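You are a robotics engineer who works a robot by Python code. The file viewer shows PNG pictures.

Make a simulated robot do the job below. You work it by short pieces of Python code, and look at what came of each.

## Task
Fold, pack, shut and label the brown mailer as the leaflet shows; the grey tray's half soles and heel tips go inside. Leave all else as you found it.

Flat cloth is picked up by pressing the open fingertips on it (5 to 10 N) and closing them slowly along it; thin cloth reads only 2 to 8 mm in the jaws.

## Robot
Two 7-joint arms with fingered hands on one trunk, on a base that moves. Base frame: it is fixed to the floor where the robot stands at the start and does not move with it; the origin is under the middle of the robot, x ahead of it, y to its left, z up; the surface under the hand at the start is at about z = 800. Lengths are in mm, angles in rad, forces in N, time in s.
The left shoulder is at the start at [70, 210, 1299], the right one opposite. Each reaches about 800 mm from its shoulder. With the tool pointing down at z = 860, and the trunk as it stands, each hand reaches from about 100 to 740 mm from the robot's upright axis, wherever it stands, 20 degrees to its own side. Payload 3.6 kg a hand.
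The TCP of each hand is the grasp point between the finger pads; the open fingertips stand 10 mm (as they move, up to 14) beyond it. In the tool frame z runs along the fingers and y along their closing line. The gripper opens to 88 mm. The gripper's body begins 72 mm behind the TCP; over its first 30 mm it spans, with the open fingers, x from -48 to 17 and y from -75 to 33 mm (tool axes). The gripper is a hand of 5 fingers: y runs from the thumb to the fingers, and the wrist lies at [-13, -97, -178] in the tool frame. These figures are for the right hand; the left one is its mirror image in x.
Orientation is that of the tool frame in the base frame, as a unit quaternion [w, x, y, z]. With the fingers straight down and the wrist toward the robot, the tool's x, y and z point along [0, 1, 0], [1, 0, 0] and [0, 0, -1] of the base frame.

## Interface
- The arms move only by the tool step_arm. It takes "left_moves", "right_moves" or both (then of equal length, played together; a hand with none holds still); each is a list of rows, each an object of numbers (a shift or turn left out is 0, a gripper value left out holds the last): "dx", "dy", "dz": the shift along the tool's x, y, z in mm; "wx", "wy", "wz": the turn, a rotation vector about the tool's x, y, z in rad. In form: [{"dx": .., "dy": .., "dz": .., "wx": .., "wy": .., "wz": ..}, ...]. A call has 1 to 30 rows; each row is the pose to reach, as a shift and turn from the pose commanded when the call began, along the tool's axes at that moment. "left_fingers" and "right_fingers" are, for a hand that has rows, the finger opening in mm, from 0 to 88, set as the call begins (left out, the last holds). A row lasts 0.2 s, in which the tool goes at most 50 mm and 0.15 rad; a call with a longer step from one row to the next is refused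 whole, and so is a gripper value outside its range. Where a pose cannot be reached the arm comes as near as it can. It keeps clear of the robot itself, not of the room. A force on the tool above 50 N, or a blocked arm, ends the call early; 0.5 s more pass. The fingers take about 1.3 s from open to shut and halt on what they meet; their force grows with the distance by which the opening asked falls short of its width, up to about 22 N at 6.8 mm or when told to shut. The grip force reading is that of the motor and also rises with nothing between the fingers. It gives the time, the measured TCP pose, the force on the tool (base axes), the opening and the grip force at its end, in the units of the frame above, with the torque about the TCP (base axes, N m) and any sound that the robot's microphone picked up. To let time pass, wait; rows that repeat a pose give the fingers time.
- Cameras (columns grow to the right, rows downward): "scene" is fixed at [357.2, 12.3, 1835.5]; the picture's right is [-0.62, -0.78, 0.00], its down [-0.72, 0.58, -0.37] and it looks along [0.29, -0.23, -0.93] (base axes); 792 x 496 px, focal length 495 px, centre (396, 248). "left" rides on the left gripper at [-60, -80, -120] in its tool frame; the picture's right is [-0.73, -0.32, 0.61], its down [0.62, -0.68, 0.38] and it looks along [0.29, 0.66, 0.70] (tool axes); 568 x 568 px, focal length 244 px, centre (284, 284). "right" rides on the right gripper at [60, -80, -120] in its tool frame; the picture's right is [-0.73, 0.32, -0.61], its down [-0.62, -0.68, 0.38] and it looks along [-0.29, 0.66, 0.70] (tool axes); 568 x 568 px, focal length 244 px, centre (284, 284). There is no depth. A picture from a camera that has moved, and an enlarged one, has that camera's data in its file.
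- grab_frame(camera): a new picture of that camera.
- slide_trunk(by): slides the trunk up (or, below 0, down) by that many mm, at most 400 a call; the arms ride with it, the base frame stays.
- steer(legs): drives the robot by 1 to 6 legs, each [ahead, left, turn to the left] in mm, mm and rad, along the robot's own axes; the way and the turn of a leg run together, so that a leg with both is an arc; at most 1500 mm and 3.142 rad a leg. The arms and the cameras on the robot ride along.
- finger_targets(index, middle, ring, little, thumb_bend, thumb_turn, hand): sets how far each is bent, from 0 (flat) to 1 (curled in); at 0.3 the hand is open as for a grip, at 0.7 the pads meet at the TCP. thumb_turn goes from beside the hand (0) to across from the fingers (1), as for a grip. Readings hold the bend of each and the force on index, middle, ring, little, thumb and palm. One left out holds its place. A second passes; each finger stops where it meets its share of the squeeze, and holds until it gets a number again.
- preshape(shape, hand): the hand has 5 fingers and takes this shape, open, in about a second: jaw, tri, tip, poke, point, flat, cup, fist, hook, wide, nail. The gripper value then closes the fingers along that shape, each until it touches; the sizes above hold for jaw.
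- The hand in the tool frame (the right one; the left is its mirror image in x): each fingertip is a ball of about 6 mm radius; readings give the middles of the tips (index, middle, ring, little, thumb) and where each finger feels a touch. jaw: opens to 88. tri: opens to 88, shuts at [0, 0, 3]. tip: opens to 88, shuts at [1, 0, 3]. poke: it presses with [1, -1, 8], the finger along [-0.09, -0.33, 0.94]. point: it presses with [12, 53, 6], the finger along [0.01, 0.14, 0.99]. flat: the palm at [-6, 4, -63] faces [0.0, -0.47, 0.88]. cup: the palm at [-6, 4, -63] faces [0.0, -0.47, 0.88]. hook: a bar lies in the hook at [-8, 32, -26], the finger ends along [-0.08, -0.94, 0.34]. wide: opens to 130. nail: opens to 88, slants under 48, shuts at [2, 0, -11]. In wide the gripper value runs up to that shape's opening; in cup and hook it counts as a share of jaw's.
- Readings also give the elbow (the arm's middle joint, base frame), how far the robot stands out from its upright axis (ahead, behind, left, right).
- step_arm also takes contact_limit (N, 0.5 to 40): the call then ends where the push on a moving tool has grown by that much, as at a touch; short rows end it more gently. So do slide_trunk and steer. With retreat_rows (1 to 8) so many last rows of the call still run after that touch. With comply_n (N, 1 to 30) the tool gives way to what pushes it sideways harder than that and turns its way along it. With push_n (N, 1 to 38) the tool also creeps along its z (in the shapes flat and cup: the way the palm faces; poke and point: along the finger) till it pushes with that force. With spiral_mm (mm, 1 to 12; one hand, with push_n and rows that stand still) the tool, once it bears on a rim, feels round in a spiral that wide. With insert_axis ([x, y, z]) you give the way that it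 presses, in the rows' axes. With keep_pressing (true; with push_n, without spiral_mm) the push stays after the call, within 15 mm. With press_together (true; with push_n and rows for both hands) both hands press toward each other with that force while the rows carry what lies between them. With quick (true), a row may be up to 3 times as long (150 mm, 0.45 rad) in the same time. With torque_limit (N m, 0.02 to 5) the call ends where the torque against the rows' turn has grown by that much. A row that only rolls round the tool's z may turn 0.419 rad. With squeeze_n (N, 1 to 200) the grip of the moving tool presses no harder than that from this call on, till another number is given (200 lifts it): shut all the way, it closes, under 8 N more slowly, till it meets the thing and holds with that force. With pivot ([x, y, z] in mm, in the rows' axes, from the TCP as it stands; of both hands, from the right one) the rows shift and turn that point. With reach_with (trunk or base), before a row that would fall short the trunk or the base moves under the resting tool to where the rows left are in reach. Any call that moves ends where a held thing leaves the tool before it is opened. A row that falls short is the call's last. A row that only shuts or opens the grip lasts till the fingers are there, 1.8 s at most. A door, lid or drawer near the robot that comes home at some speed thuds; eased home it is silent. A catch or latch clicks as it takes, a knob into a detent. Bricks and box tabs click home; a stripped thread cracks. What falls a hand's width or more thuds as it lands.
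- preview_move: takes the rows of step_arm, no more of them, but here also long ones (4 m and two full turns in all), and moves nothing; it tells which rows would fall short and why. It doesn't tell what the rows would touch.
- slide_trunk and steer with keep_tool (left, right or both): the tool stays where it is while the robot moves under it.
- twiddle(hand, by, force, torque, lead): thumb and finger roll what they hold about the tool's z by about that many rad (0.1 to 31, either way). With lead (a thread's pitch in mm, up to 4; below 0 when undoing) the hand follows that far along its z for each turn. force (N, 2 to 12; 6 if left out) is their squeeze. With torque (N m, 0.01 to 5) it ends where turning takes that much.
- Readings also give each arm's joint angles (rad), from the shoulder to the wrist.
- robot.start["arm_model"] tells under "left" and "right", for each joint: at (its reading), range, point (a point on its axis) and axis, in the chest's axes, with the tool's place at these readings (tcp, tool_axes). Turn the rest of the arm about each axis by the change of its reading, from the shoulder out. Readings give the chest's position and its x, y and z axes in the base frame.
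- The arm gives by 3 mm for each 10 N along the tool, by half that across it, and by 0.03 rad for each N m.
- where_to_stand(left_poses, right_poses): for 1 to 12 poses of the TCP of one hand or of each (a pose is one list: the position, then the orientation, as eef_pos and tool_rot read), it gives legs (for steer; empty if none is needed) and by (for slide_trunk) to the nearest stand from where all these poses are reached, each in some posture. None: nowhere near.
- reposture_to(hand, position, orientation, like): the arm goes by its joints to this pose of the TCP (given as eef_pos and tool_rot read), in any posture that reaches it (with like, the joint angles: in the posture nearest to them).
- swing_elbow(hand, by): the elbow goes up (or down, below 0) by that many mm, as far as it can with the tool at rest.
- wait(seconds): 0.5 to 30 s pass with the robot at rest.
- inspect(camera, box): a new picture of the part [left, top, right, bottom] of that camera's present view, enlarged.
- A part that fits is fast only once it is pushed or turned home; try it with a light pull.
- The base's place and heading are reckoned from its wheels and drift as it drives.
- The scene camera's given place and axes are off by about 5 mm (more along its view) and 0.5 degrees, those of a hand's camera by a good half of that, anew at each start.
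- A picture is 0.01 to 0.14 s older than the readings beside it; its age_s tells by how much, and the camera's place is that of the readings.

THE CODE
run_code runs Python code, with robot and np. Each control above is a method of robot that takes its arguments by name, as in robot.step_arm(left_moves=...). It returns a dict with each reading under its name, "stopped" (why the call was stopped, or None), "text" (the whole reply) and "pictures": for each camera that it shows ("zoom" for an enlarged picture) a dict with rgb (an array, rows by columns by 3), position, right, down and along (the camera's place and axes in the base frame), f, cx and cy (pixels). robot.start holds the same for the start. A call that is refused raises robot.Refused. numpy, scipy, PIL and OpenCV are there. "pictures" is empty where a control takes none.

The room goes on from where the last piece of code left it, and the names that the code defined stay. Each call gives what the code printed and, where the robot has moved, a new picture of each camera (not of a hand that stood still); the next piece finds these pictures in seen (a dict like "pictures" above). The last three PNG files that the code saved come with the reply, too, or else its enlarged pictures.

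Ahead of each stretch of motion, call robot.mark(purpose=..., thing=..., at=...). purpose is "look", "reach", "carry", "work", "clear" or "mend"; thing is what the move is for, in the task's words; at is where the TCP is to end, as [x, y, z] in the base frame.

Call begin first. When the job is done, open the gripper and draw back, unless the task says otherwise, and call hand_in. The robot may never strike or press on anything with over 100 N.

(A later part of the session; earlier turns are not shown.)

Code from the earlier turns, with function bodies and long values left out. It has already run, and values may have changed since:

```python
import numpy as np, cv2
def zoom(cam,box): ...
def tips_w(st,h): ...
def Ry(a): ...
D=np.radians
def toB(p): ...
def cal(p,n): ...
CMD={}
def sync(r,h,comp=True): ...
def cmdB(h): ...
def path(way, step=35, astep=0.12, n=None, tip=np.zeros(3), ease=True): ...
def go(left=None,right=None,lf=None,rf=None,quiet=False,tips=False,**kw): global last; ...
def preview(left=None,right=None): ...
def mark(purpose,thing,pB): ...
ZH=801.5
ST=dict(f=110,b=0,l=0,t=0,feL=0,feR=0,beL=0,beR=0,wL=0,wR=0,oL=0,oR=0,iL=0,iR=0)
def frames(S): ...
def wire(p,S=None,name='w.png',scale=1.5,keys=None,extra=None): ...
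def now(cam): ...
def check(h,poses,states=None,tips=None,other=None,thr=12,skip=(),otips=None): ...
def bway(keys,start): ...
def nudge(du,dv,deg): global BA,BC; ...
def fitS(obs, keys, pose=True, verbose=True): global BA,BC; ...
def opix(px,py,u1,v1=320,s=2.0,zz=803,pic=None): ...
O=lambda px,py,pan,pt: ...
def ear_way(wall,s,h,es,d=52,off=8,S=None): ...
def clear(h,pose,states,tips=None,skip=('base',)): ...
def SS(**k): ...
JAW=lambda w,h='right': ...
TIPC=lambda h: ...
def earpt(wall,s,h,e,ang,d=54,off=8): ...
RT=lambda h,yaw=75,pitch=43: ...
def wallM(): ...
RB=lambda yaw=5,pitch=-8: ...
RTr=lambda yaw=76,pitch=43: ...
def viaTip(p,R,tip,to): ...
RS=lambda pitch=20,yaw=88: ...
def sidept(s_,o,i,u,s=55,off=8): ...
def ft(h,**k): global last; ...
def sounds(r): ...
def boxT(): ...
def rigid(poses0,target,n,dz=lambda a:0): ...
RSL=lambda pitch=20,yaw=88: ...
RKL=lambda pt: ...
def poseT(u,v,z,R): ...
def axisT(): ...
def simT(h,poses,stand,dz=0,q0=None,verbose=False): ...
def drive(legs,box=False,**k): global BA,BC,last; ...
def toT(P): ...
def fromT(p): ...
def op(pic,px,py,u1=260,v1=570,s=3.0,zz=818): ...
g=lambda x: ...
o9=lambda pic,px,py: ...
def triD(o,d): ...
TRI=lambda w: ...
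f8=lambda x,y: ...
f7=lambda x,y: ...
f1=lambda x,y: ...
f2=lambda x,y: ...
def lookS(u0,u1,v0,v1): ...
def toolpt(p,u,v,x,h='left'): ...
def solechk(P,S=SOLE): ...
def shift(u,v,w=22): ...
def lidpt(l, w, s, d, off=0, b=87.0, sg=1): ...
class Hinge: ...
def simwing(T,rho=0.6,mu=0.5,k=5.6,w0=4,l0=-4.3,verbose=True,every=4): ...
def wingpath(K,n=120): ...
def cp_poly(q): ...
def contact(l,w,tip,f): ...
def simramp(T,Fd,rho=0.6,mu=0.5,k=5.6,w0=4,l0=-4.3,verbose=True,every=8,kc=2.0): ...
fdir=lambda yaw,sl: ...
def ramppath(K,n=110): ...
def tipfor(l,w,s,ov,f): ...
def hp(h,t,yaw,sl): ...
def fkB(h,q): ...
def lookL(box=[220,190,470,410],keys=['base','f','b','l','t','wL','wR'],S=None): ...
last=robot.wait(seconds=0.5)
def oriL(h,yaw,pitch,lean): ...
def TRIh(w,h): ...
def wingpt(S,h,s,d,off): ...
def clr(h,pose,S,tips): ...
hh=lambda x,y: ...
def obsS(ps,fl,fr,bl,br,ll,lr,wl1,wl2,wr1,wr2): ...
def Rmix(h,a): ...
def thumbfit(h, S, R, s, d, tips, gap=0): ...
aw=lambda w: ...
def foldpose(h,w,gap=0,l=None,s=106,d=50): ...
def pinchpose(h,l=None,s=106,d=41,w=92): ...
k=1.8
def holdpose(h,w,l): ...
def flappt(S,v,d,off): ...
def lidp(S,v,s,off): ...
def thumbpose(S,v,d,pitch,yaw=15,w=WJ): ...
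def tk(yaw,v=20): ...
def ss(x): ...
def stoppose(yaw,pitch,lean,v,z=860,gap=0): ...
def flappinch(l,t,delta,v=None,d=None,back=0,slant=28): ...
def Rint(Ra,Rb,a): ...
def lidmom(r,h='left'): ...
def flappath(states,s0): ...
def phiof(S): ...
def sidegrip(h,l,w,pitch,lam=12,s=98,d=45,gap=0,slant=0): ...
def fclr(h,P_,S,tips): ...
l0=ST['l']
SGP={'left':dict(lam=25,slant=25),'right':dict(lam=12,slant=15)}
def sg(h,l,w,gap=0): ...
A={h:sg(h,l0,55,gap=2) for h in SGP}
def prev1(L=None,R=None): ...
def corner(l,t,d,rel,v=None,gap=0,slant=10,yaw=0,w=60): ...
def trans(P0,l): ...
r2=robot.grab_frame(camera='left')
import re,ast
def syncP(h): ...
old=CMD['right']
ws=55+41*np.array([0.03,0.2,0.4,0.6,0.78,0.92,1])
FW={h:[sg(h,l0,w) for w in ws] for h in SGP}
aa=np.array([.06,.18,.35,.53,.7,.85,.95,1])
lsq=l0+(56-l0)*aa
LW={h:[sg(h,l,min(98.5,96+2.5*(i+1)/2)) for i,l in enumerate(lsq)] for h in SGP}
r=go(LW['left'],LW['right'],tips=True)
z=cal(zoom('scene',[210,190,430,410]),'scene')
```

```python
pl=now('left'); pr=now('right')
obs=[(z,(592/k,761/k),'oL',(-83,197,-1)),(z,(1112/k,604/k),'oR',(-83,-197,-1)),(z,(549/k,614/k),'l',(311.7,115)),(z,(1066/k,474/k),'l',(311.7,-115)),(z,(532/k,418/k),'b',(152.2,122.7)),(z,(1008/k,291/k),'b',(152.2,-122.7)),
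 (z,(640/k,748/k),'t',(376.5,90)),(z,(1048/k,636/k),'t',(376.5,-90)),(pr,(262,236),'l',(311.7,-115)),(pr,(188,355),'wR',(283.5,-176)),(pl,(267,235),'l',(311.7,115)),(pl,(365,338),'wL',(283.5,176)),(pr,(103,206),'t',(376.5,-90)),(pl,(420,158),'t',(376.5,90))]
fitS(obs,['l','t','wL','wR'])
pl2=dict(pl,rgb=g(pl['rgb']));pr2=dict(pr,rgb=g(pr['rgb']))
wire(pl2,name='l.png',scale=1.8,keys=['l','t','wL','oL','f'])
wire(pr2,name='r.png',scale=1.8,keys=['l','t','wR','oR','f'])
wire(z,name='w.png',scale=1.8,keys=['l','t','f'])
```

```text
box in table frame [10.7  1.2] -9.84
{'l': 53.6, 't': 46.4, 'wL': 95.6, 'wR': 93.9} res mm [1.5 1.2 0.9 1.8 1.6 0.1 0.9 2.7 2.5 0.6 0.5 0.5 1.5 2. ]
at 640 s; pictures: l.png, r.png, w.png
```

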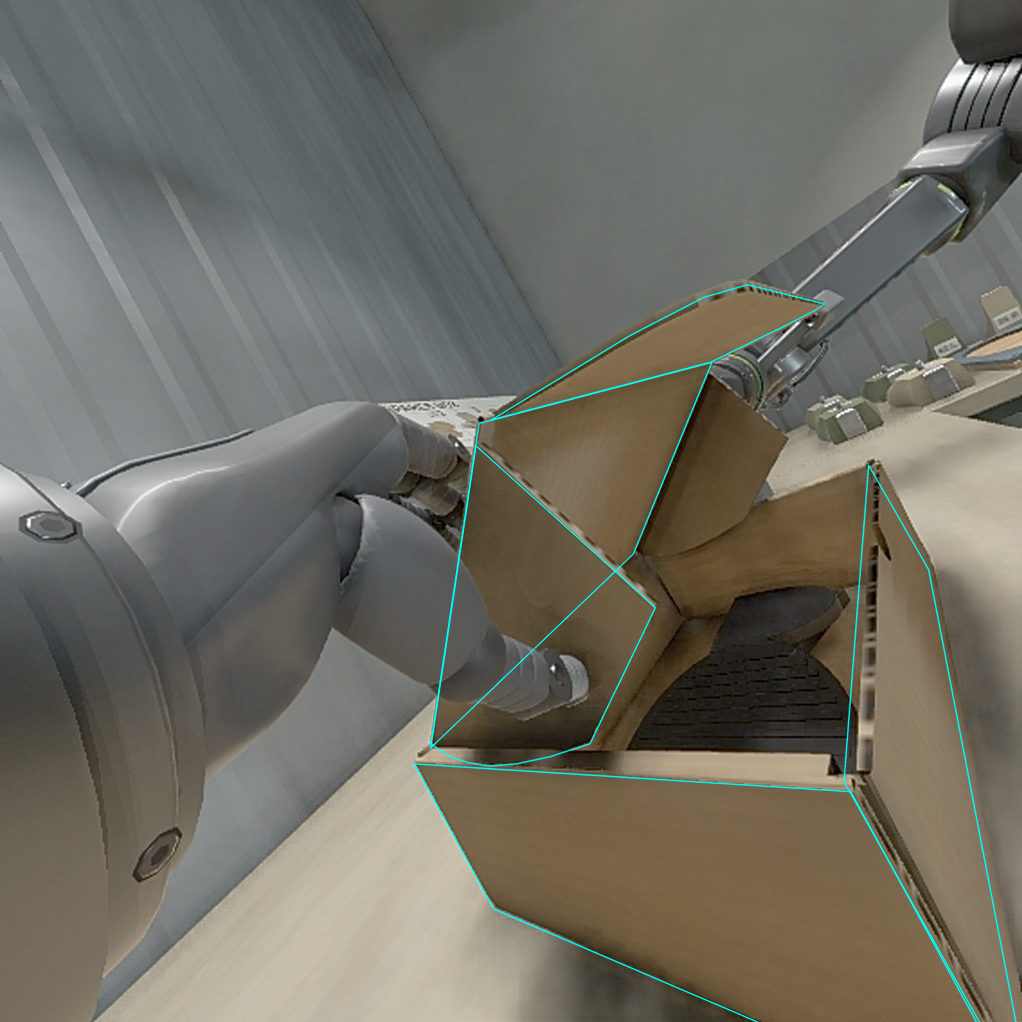

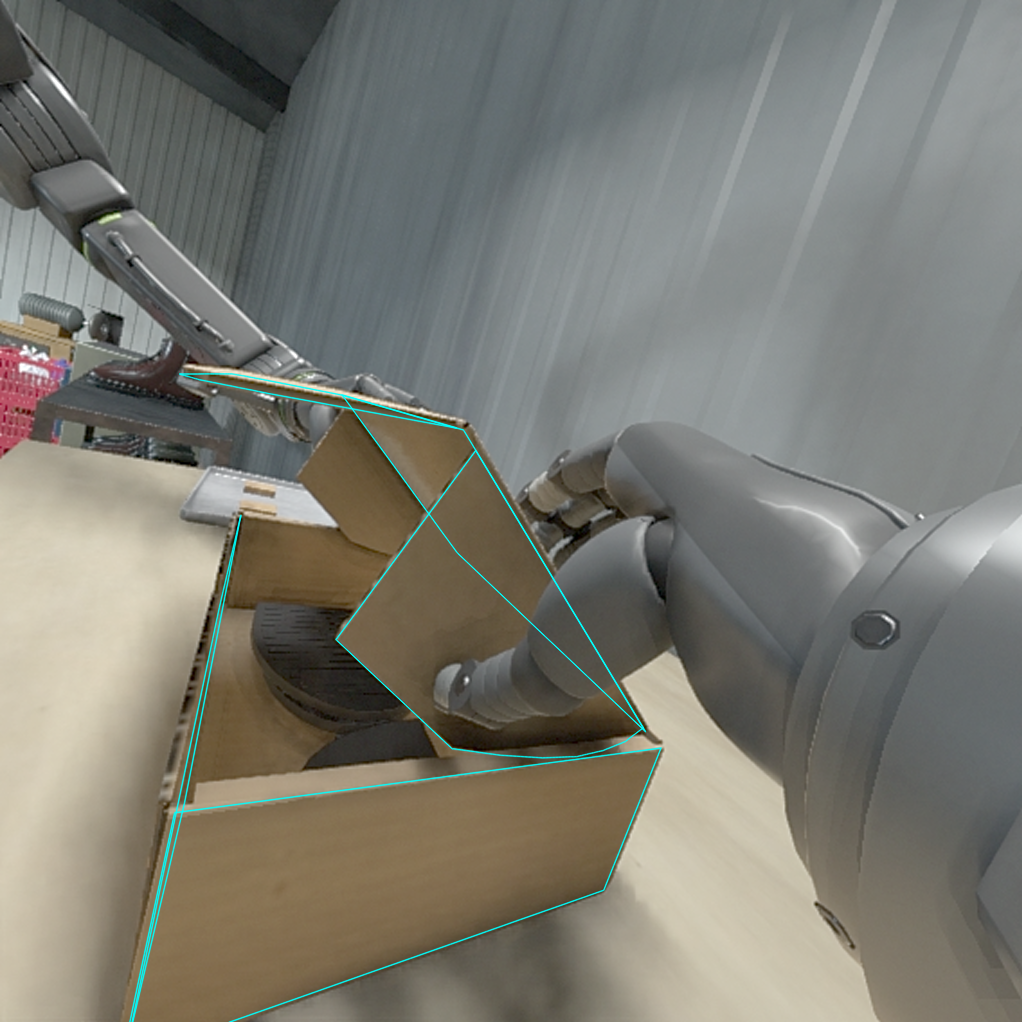

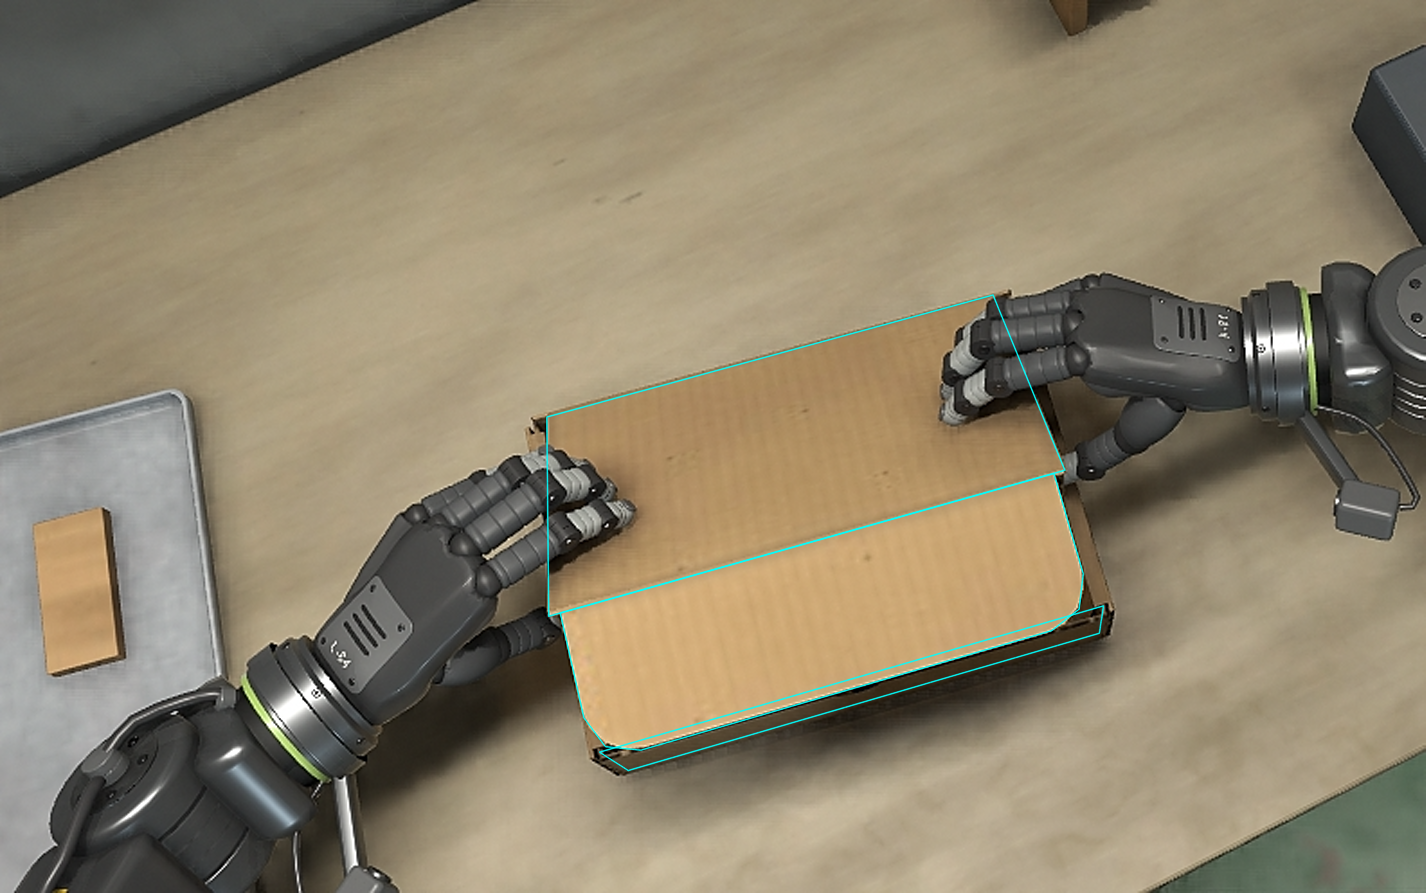

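```python
ST['f']=86.5; VT=-18; l1=ST['l']
def trans(P0,l):
    C=corner(l,55,54,52); p,R=P0
    return [P0,(p+[0,26,12],R),(np.array([-25,150,995.]),Rint(R,C[1],0.45)),(C[0]+[0,55,40],Rint(R,C[1],0.92)),(C[0]+[0,2,22],C[1]),C]
TR=path(trans(cmdB('left'),l1))
check('left',TR[:-2],states=SS(wL=88),tips=JAW(60,'left'),thr=25)
print(TR[-1][0].round(1))
TK=[corner(l,t,d,rel) for l,t,d,rel in[(l1,70,51,50),(l1,90,47,48),(l1,106,44,46),(64,106,44,46),(73,106,44,46)]]
t_=prev1(TR+TK); print(t_)
if t_.startswith('every'):
    mark('reach','tuck flap',TR[-1][0])
    r=go(TR,None,lf=60,tips=True)
    ST.update(t=55,wL=88)
    z=cal(zoom('scene',[210,190,430,410]),'scene')
    wire(z,name='w.png',scale=1.8,keys=['l','t','f'])
    pr=now('right'); wire(dict(pr,rgb=g(pr['rgb'])),name='r.png',scale=1.8,keys=['l','t','wR','oR','f'])
```

```text
left 13 rows: {'l': (9.3, 0, 'index tip'), 't': (17.8, 8, 'thumb tip'), 'wL': (13.3, 0, 'thumb tip')}
[-57.6 -17.7 976.8]
left hand would fall short: row 20 (row 20: joint 3, 6 at its end (1 is at the shoulder); short by 12.0 mm and 0.105 rad; another posture of the arm reaches the last pose; with reach_with the robot looks for a place from which the
at 640 s; pictures: scene
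```

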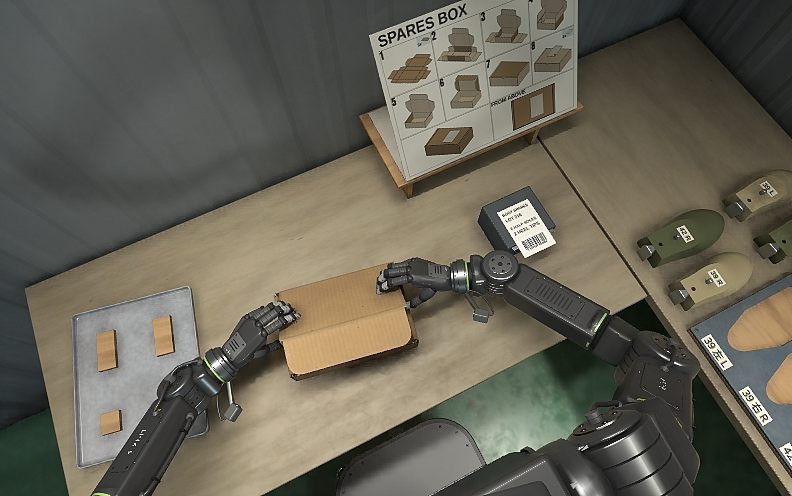

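```python
for yaw,sl in[(0,20),(12,10),(12,20),(20,15),(25,20)]:
    def cn(l,t,d,rel,**kw): return corner(l,t,d,rel,yaw=yaw,slant=sl,**kw)
    C=cn(l1,55,54,52); p,R=cmdB('left')
    TR=path([(p,R),(p+[0,26,12],R),(np.array([-25,150,995.]),Rint(R,C[1],0.45)),(C[0]+[0,55,40],Rint(R,C[1],0.92)),(C[0]+[0,2,22],C[1]),C])
    TK=[cn(l,t,d,rel) for l,t,d,rel in[(l1,70,51,50),(l1,90,47,48),(l1,106,44,46),(64,106,44,46),(73,106,44,46),(77,106,44,46)]]
    print(yaw,sl,len(TR),prev1(TR+TK))
    print('    ',fclr('left',TK[2],SS(t=106),JAW(60,'left')))
```

```text
0 20 15 every row is in reach
     {'index tip': (-0.1, 'l'), 'middle tip': (-3.4, 'l'), 'ring tip': (-4.8, 'l'), 'ring': (9.9, 'l'), 'little tip': (-0.8, 'l'), 'little': (3.4, 't'), 'thumb tip': (-0.0, 't'), 'thumb': (10.2, 't'), 'palm': (5.8, 'l')}
12 10 14 every row is in reach
     {'index tip': (-2.6, 'l'), 'middle tip': (-2.2, 'l'), 'ring tip': (0.3, 'l'), 'little tip': (8.4, 'l'), 'thumb tip': (-0.0, 't'), 'thumb': (9.1, 't')}
12 20 13 every row is in reach
     {'index tip': (-2.0, 'l'), 'middle tip': (-3.4, 'l'), 'ring tip': (-2.6, 'l'), 'little tip': (3.9, 'l'), 'little': (11.7, 'l'), 'thumb tip': (-0.0, 't'), 'thumb': (7.6, 't'), 'palm': (10.0, 't')}
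20 15 13 every row is in reach
     {'index tip': (-4.8, 'l'), 'index': (10.3, 'l'), 'middle tip': (-4.0, 'l'), 'ring tip': (-1.0, 'l'), 'little tip': (7.9, 'l'), 'thumb tip': (-0.0, 't'), 'thumb': (6.7, 't')}
25 20 13 every row is in reach
     {'index tip': (-6.5, 'l'), 'index': (8.8, 'l'), 'middle tip': (-5.8, 'l'), 'ring tip': (-2.9, 'l'), 'little tip': (6.2, 'l'), 'thumb tip': (-0.0, 't'), 'thumb': (4.6, 't')}
at 640 s; pictures: scene
```

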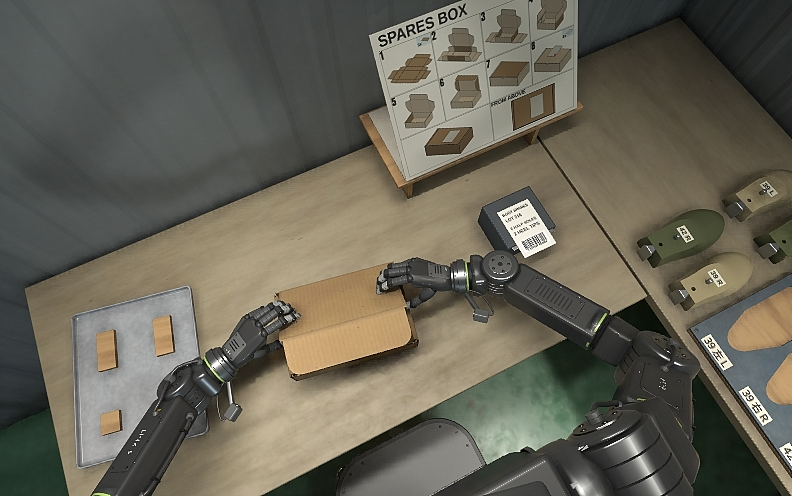

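```python
def cn(l,t,d,rel,**kw): return corner(l,t,d,rel,yaw=15,slant=16,**kw)
C=cn(l1,55,54,53); p,R=cmdB('left')
TR=path([(p,R),(p+[0,26,12],R),(np.array([-25,150,995.]),Rint(R,C[1],0.45)),(C[0]+[0,55,40],Rint(R,C[1],0.92)),(C[0]+[0,2,22],C[1]),C],n=15)
check('left',TR[:-2],states=SS(wL=88),tips=JAW(60,'left'),thr=25)
TK=[cn(l,t,d,rel) for l,t,d,rel in[(l1,70,51,52),(l1,90,47,50),(l1,106,44,49),(64,106,44,49),(73,106,44,49),(77,106,44,49)]]
print(fclr('left',TK[2],SS(t=106),JAW(60,'left')))
t_=prev1(TR+TK); print(t_)
if t_.startswith('every'):
    mark('reach','tuck flap',TR[-1][0])
    r=go(TR,None,lf=60,tips=True)
    ST.update(t=55,wL=88)
    z=cal(zoom('scene',[210,190,430,410]),'scene')
    wire(z,name='w.png',scale=1.8,keys=['l','t','f'])
    pr=now('right'); wire(dict(pr,rgb=g(pr['rgb'])),name='r.png',scale=1.8,keys=['l','t','wR','oR','f'])
```

```text
left 13 rows: {'l': (8.2, 0, 'index tip'), 't': (17.4, 8, 'thumb tip'), 'wL': (10.5, 0, 'thumb tip'), 'oL': (22.6, 0, 'thumb tip'), 'sL': (22.6, 0, 'thumb tip')}
{'index tip': (-0.7, 'l'), 'middle tip': (-0.6, 'l'), 'ring tip': (1.6, 'l'), 'little tip': (9.2, 'l'), 'thumb tip': (-0.0, 't'), 'thumb': (8.2, 't')}
every row is in reach
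t=644.0 stopped=None
 left: pB=[-58.3 -28.8 976.2] fB=[-0.5 -0.9  1.7] w=57.6 ff=[0.1, 0.1, 0.0, 0.0, 1.2, 0.0] q=[ 1.21  0.56 -1.83  2.27  0.15 -1.14  1.66]
   tipsB=[(-25.7, -43.0, 982.9), (-20.0, -29.6, 979.1), (-17.8, -16.0, 979.8), (-13.4, -3.1, 987.5), (-93.5, -19.9, 965.4)]
 right: pB=[  -0.8 -101.1  920.1] fB=[-0.6 -1.3  0.9] w=53.6 ff=[0.9, 0.0, 0.0, 0.0, 1.5, 0.0] q=[ 0.09  0.78 -0.55  1.66  2.39 -0.7  -1.36]
   tipsB=[(11.0, -77.6, 941.9), (22.1, -83.1, 934.4), (32.5, -90.0, 928.0), (44.8, -101.6, 931.6), (-17.7, -117.3, 897.5)]
  left_touch: [None, None, None, None, [5.4, -40.4, 7.8]]
  right_touch: [[5.5, 28.7, 6.5], None, None, None, [1.1, -30.5, 7.0]]
  left joints allow a turn about the tool's z of: [4.014, -0.349]
at 644 s; pictures: scene, left, w.png, r.png
```

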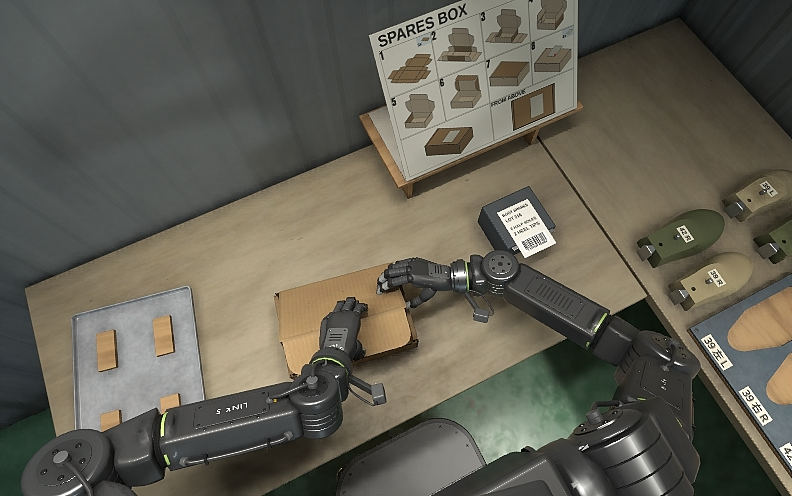

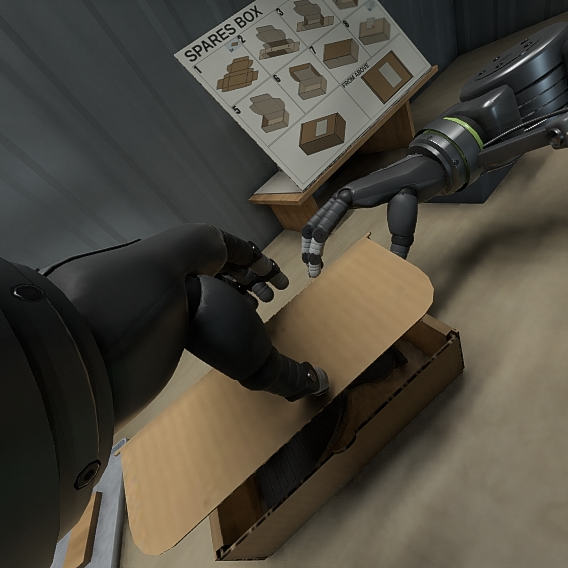

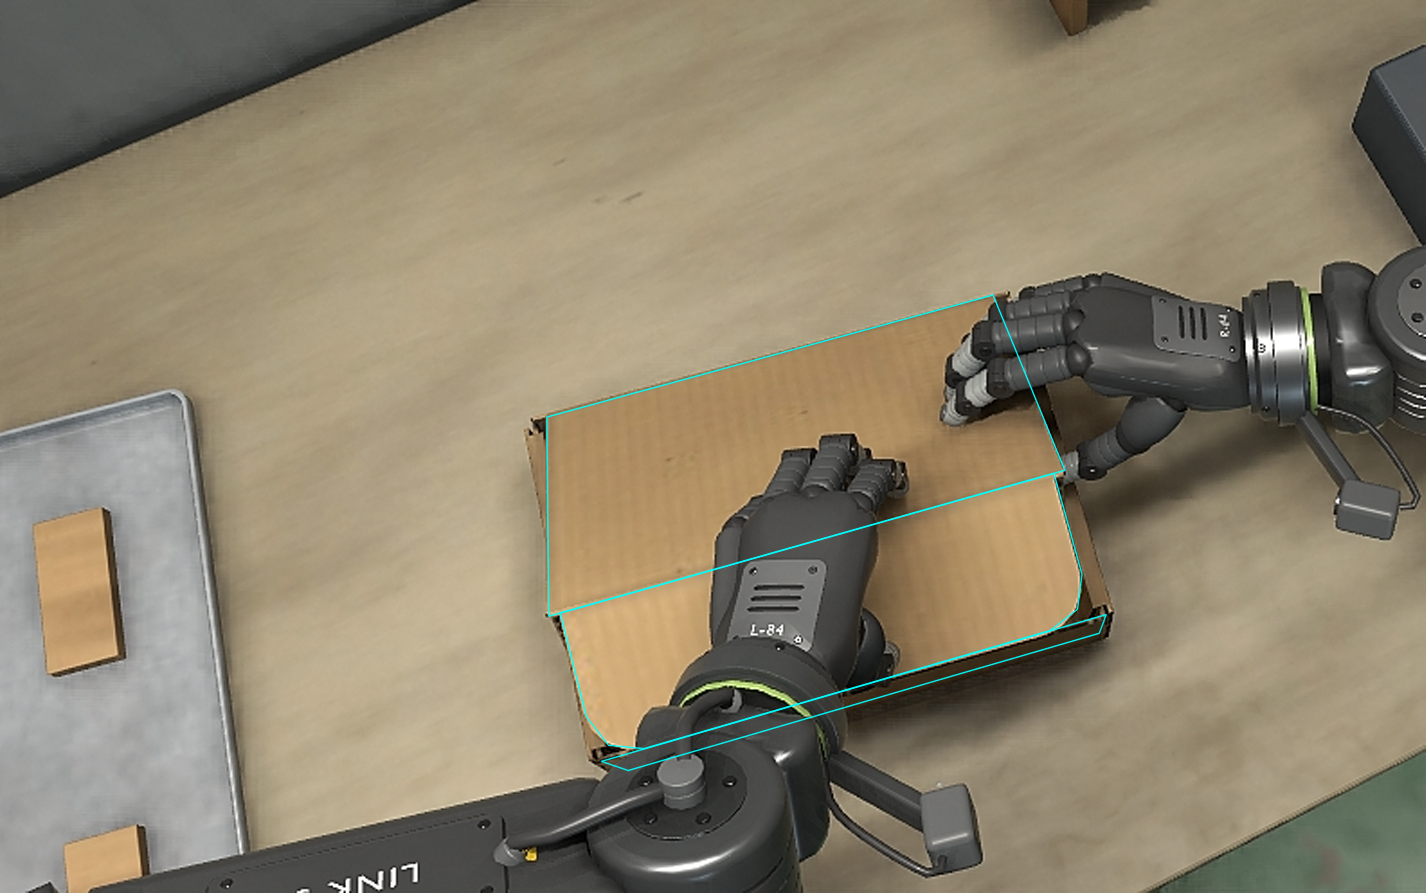

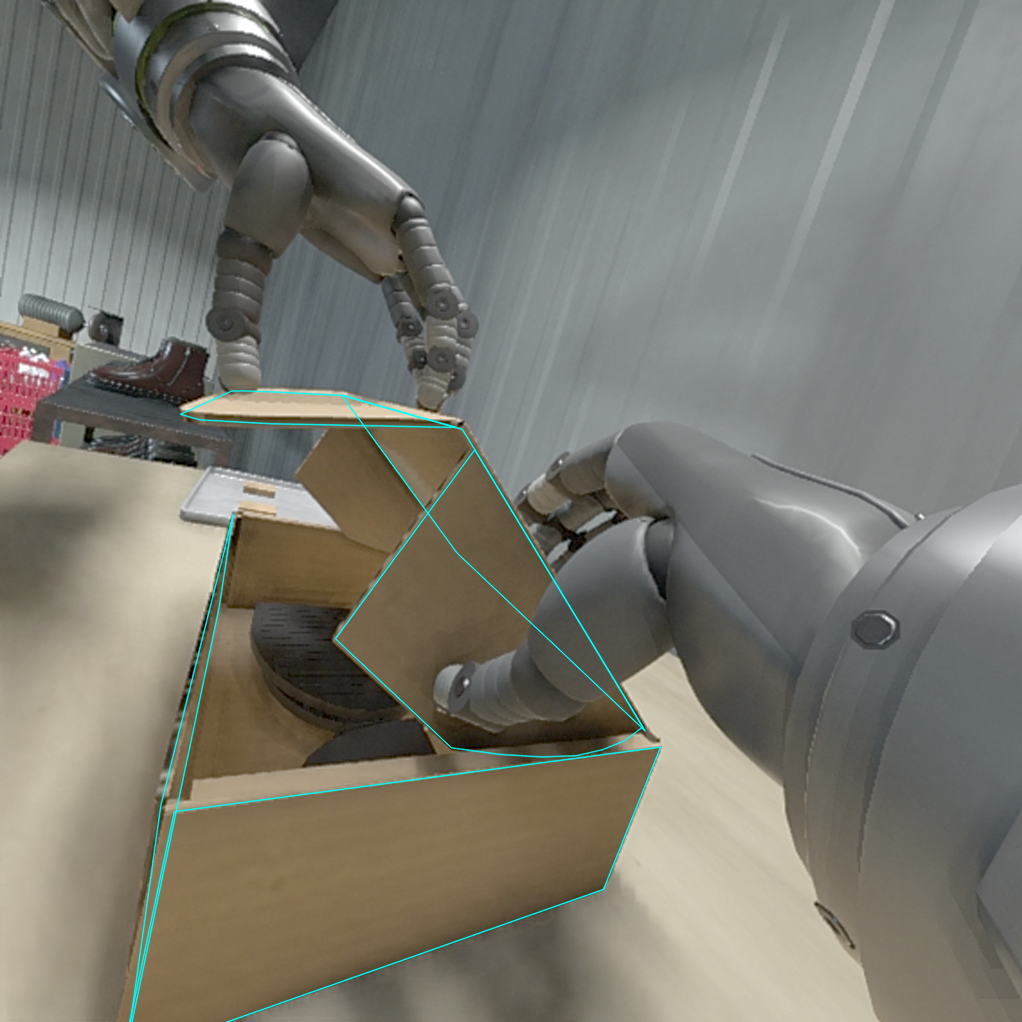

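```python
TL=np.array(r['left_fingertips']); print(TL)
def cn(l,t,d,rel,v=None,gap=0,yaw=15,slant=16):
    S=SS(l=l,t=t); R=oriL('left',yaw,0,rel-phiof(S))@Ry(-D(slant))
    return flappt(S,-19 if v is None else v,d,8.5+gap)-R@TL[4],R
Y=np.linalg.inv(frames(ST)['t'])@np.r_[toB(tips_w(r,'left')[4]),1]; print('thumb on flap d',Y[0]-311.7,'off',Y[2]-ZH)
pR,RR=cmdB('right')
def stoppose(yaw,pitch,lean,v,z=860,gap=0):
    R=oriL('right',yaw,pitch,lean); T=np.array([[4.8,4,3],[-9,4,3],[-23,6,0],[-36,8,-10],[0,-3,2]])@R.T
    p=np.array([0,v,z])-0.5*(T[0]+T[4])*[0,1,1]
    ub=81.5+(z-801.5)/np.tan(D(ST['b']))+1.5
    p[0]=ub+gap+max(6.3-T[0][0],7-T[4][0],6.3-T[1][0]); return p,R
STOP=stoppose(75,28,-22,-52,z=862,gap=0)
p1=pR-RR[:,2]*34+[8,0,4]
R1=[(pR+(p1-pR)*a,RR) for a in(0.0,0.15,0.5,0.85,1.0)]
R2=path([(p1,RR),(np.array([70,-112,935.]),Rint(RR,STOP[1],0.5)),(np.array([108,-70,890.]),Rint(RR,STOP[1],0.95)),(STOP[0]+[9,-3,5],STOP[1]),STOP])
check('right',R1[2:],tips=JAW(56,'right'),thr=20); check('right',R2[:3],tips=JAW(40,'right'),thr=20); check('right',R2[:-1],tips=JAW(0,'right'),thr=20)
L1=[cn(l1,t,d,53) for t,d in[(58,55.5),(61,54.5),(63,54),(63,54),(63,54)]]
print(cmdB('left')[0].round(1),[p.round(1) for p,R in L1])
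t_=prev1(None,R1+R2); print(t_)
if t_.startswith('every'):
    mark('reach','back wall of the mailer',STOP[0])
    r=go(L1,R1,quiet=True)
    r=go(None,R2,rf=0,tips=True)
    ST.update(t=63,wR=88)
    z=cal(zoom('scene',[210,190,430,410]),'scene')
    wire(z,name='w.png',scale=1.8,keys=['l','t','f'])
    pr=now('right'); wire(dict(pr,rgb=g(pr['rgb'])),name='r.png',scale=1.8,keys=['l','t','wR','oR','f'])
```

```text
[[ -4.8  35.7   2.5]
 [ 10.1  36.9   3.4]
 [ 23.3  35.7  -0.5]
 [ 35.   38.3 -10.6]
 [  0.1 -37.8   2.4]]
thumb on flap d 55.50620002946579 off -7.250848220109333
right 3 rows: {'l': (11.6, 0, 'index tip'), 'wR': (10.4, 0, 'thumb tip')}
right 3 rows: {'l': (15.1, 1, 'thumb tip'), 'wR': (15.1, 1, 'thumb tip')}
right 6 rows: {'b': (10.3, 5, 'thumb tip'), 'l': (10.3, 5, 'thumb tip'), 'wR': (10.6, 0, 'thumb tip')}
[-58.9 -26.8 977.1] [array([-58.3, -28.2, 974.6]), array([-56.8, -28.2, 972.1]), array([-55.9, -28.2, 970.4]), array([-55.9, -28.2, 970.4]), array([-55.9, -28.2, 970.4])]
every row is in reach
t=648.0 stopped=None
 left: pB=[-54.2 -29.6 969.1] fB=[-1.3  0.9  0.8] w=56.5 ff=[0.0, 0.0, 0.0, 0.0, 1.5, 0.0] q=[ 1.21  0.55 -1.85  2.24  0.13 -1.13  1.67]
   tipsB=[(-21.7, -43.7, 975.7), (-15.9, -30.4, 972.0), (-13.7, -16.8, 972.7), (-9.3, -3.9, 980.5), (-87.7, -21.3, 959.3)]
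 right: pB=[ 97.1 -56.5 862.2] fB=[ 1.9 -1.4 -0.9] w=6.2 ff=[0.1, 0.0, 0.0, 0.1, 1.8, 0.0] q=[ 0.67  0.54 -0.94  1.09  2.03 -0.87 -1.09]
   tipsB=[(94.6, -49.2, 862.3), (107.0, -50.4, 857.6), (120.0, -54.9, 855.7), (135.8, -63.1, 861.0), (93.4, -67.8, 854.9)]
  left_touch: [None, None, None, None, [3.7, -39.3, 9.0]]
  right_touch: [None, None, None, None, [4.3, -25.1, -14.9]]
  right joints allow a turn about the tool's z of: [0.349, -0.524]
at 648 s; pictures: scene, right, left, w.png, r.png
```

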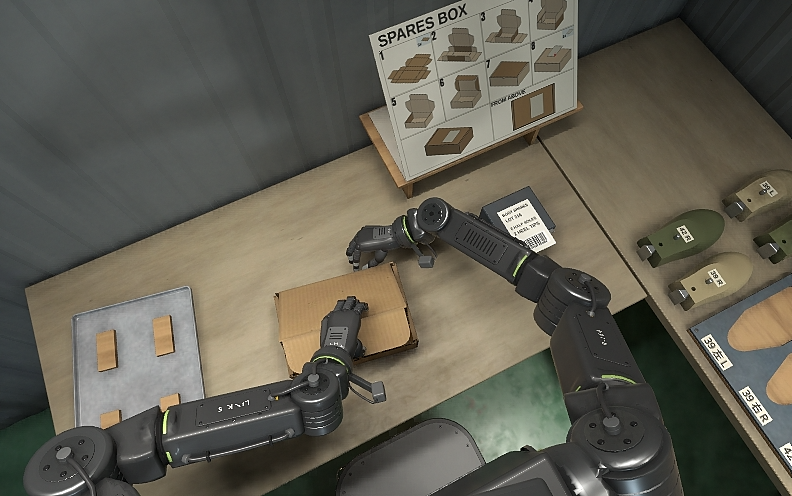

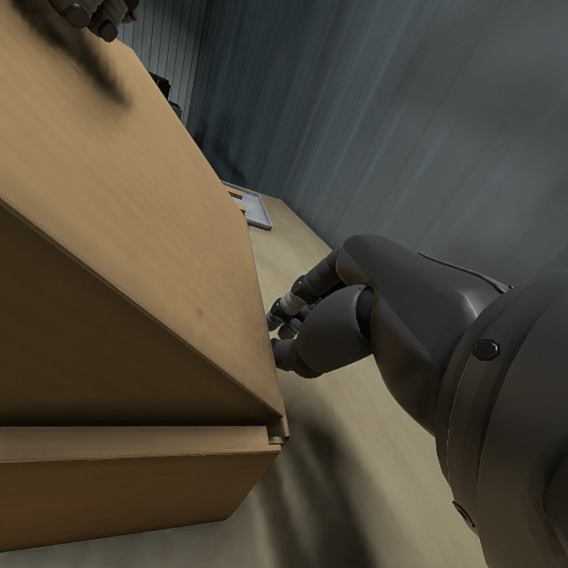

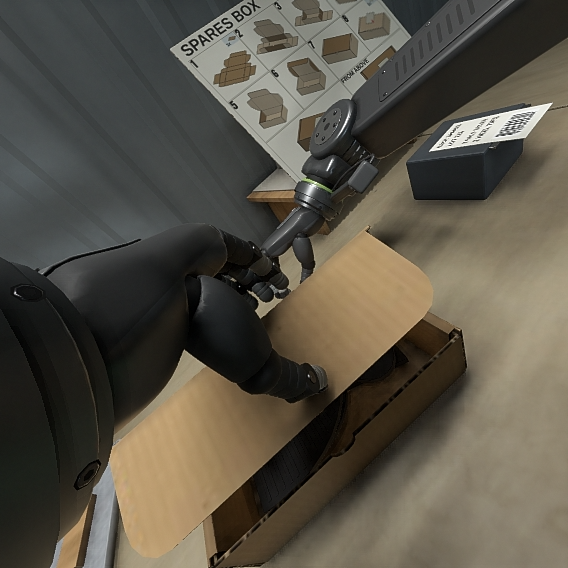

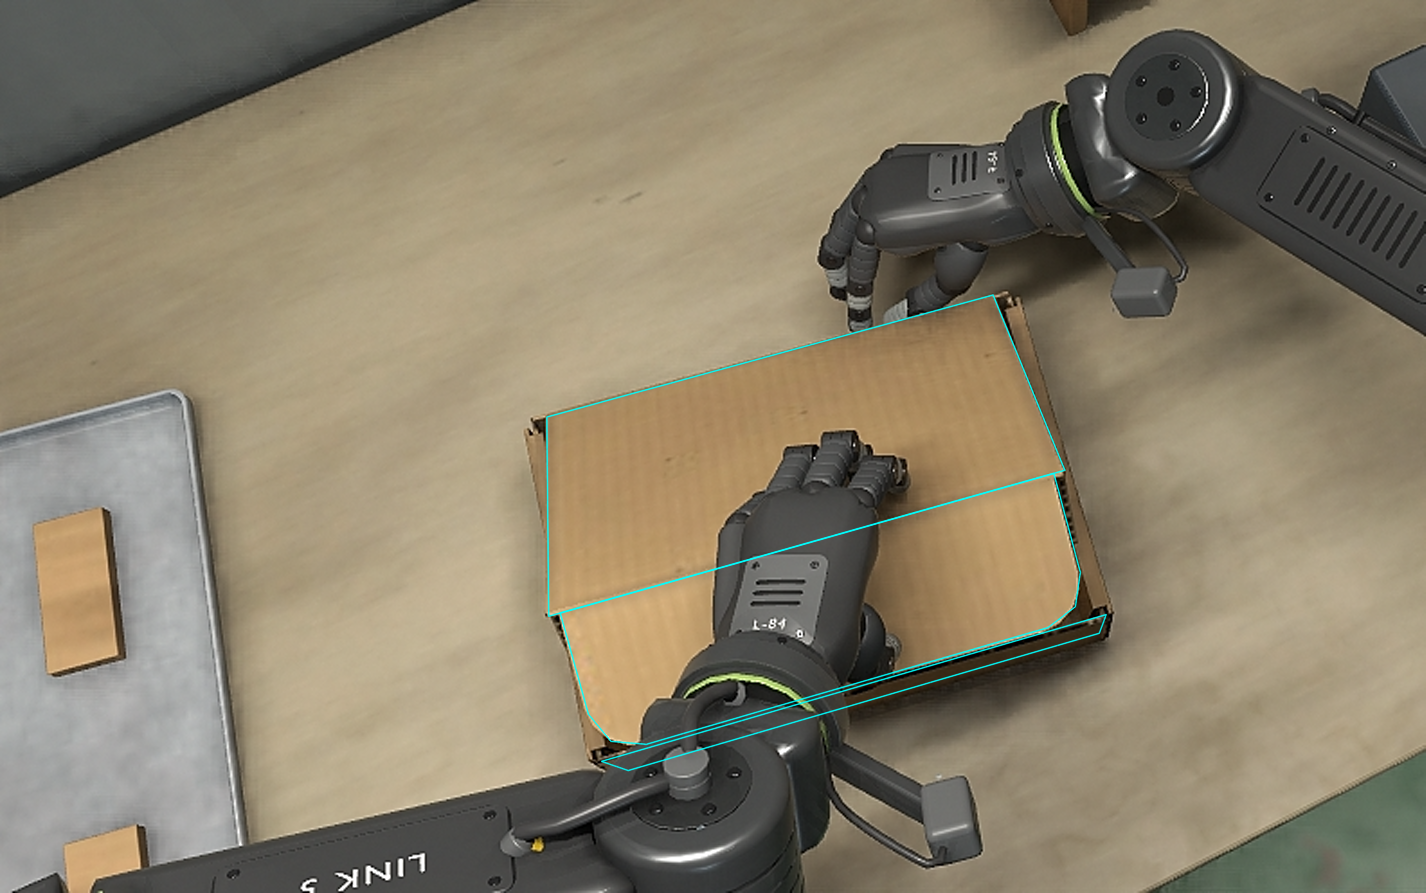

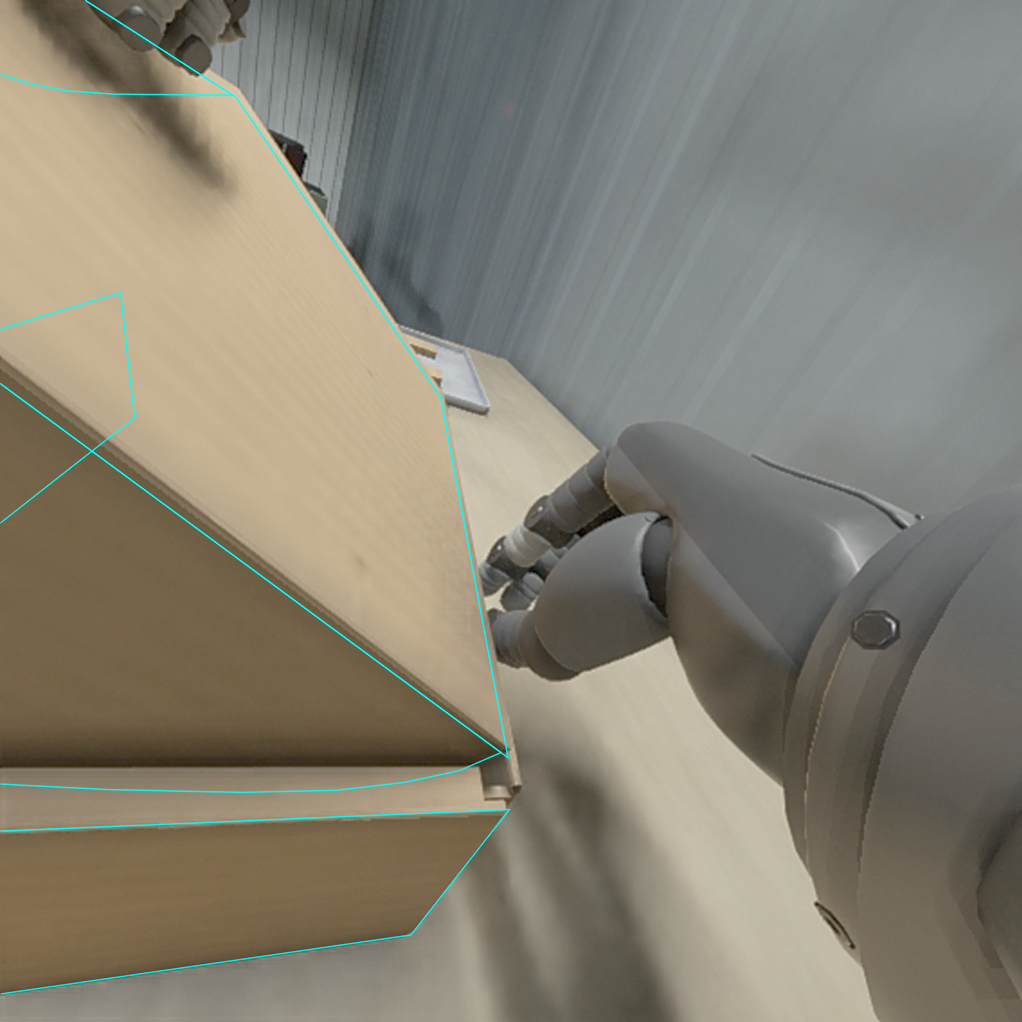

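```python
sts=[(l1,67,53,53),(l1,73,51.5,52.5),(l1+.3,80,50,52),(l1+.6,87,48.5,51),(l1+1,94,47,50),(l1+1.5,100,45.5,49),(l1+2,104,44.5,48.5),(l1+2.5,106,44,48)]
TK=[cn(*s_) for s_ in sts]
print(fclr('left',TK[-1],SS(l=sts[-1][0],t=106),TL))
mark('work','tuck flap',TK[-1][0])
r=go(TK,None,tips=True)
ST.update(l=sts[-1][0],t=106); lidmom(r)
z=cal(zoom('scene',[210,190,430,410]),'scene')
wire(z,name='w.png',scale=1.8,keys=['l','t','f'])
pl=now('left'); wire(dict(pl,rgb=g(pl['rgb'])),name='l.png',scale=1.8,keys=['l','t','f','oR'])
```

```text
{'index tip': (0.2, 'l'), 'middle tip': (0.5, 'l'), 'ring tip': (2.4, 'l'), 'little tip': (11.3, 'l'), 'thumb tip': (0.0, 't'), 'thumb': (7.6, 't')}
t=650.3 stopped=None
 left: pB=[-31.5 -27.3 938.9] fB=[-1.1 -0.3  3.4] w=60.8 ff=[1.5, 1.1, 0.5, 0.0, 3.7, 0.0] q=[ 1.18  0.52 -1.84  2.09  0.18 -1.    1.65]
   tipsB=[(1.4, -41.4, 944.1), (6.9, -28.1, 940.1), (7.8, -13.5, 940.0), (10.8, -0.8, 947.5), (-67.3, -18.1, 930.4)]
 right: pB=[ 95.9 -54.3 863.6] fB=[ 1.5 -1.   0.9] w=0.0 ff=[0.1, 0.0, 0.0, 0.0, 0.1, 0.0] q=[ 0.67  0.54 -0.94  1.09  2.03 -0.87 -1.09]
   tipsB=[(91.8, -51.8, 862.3), (102.8, -53.5, 857.7), (117.1, -59.4, 855.5), (132.0, -65.6, 860.5), (99.8, -50.6, 867.1)]
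  left_touch: [[-5.1, 33.6, 6.4], [9.6, 32.9, 5.9], [22.9, 31.1, 4.0], None, [2.1, -34.5, 5.0]]
  left joints allow a turn about the tool's z of: [4.363, -0.524]
closing moment at lid hinge 0.35  at flap crease 0.02
at 650 s; pictures: scene, left, w.png, l.png
```

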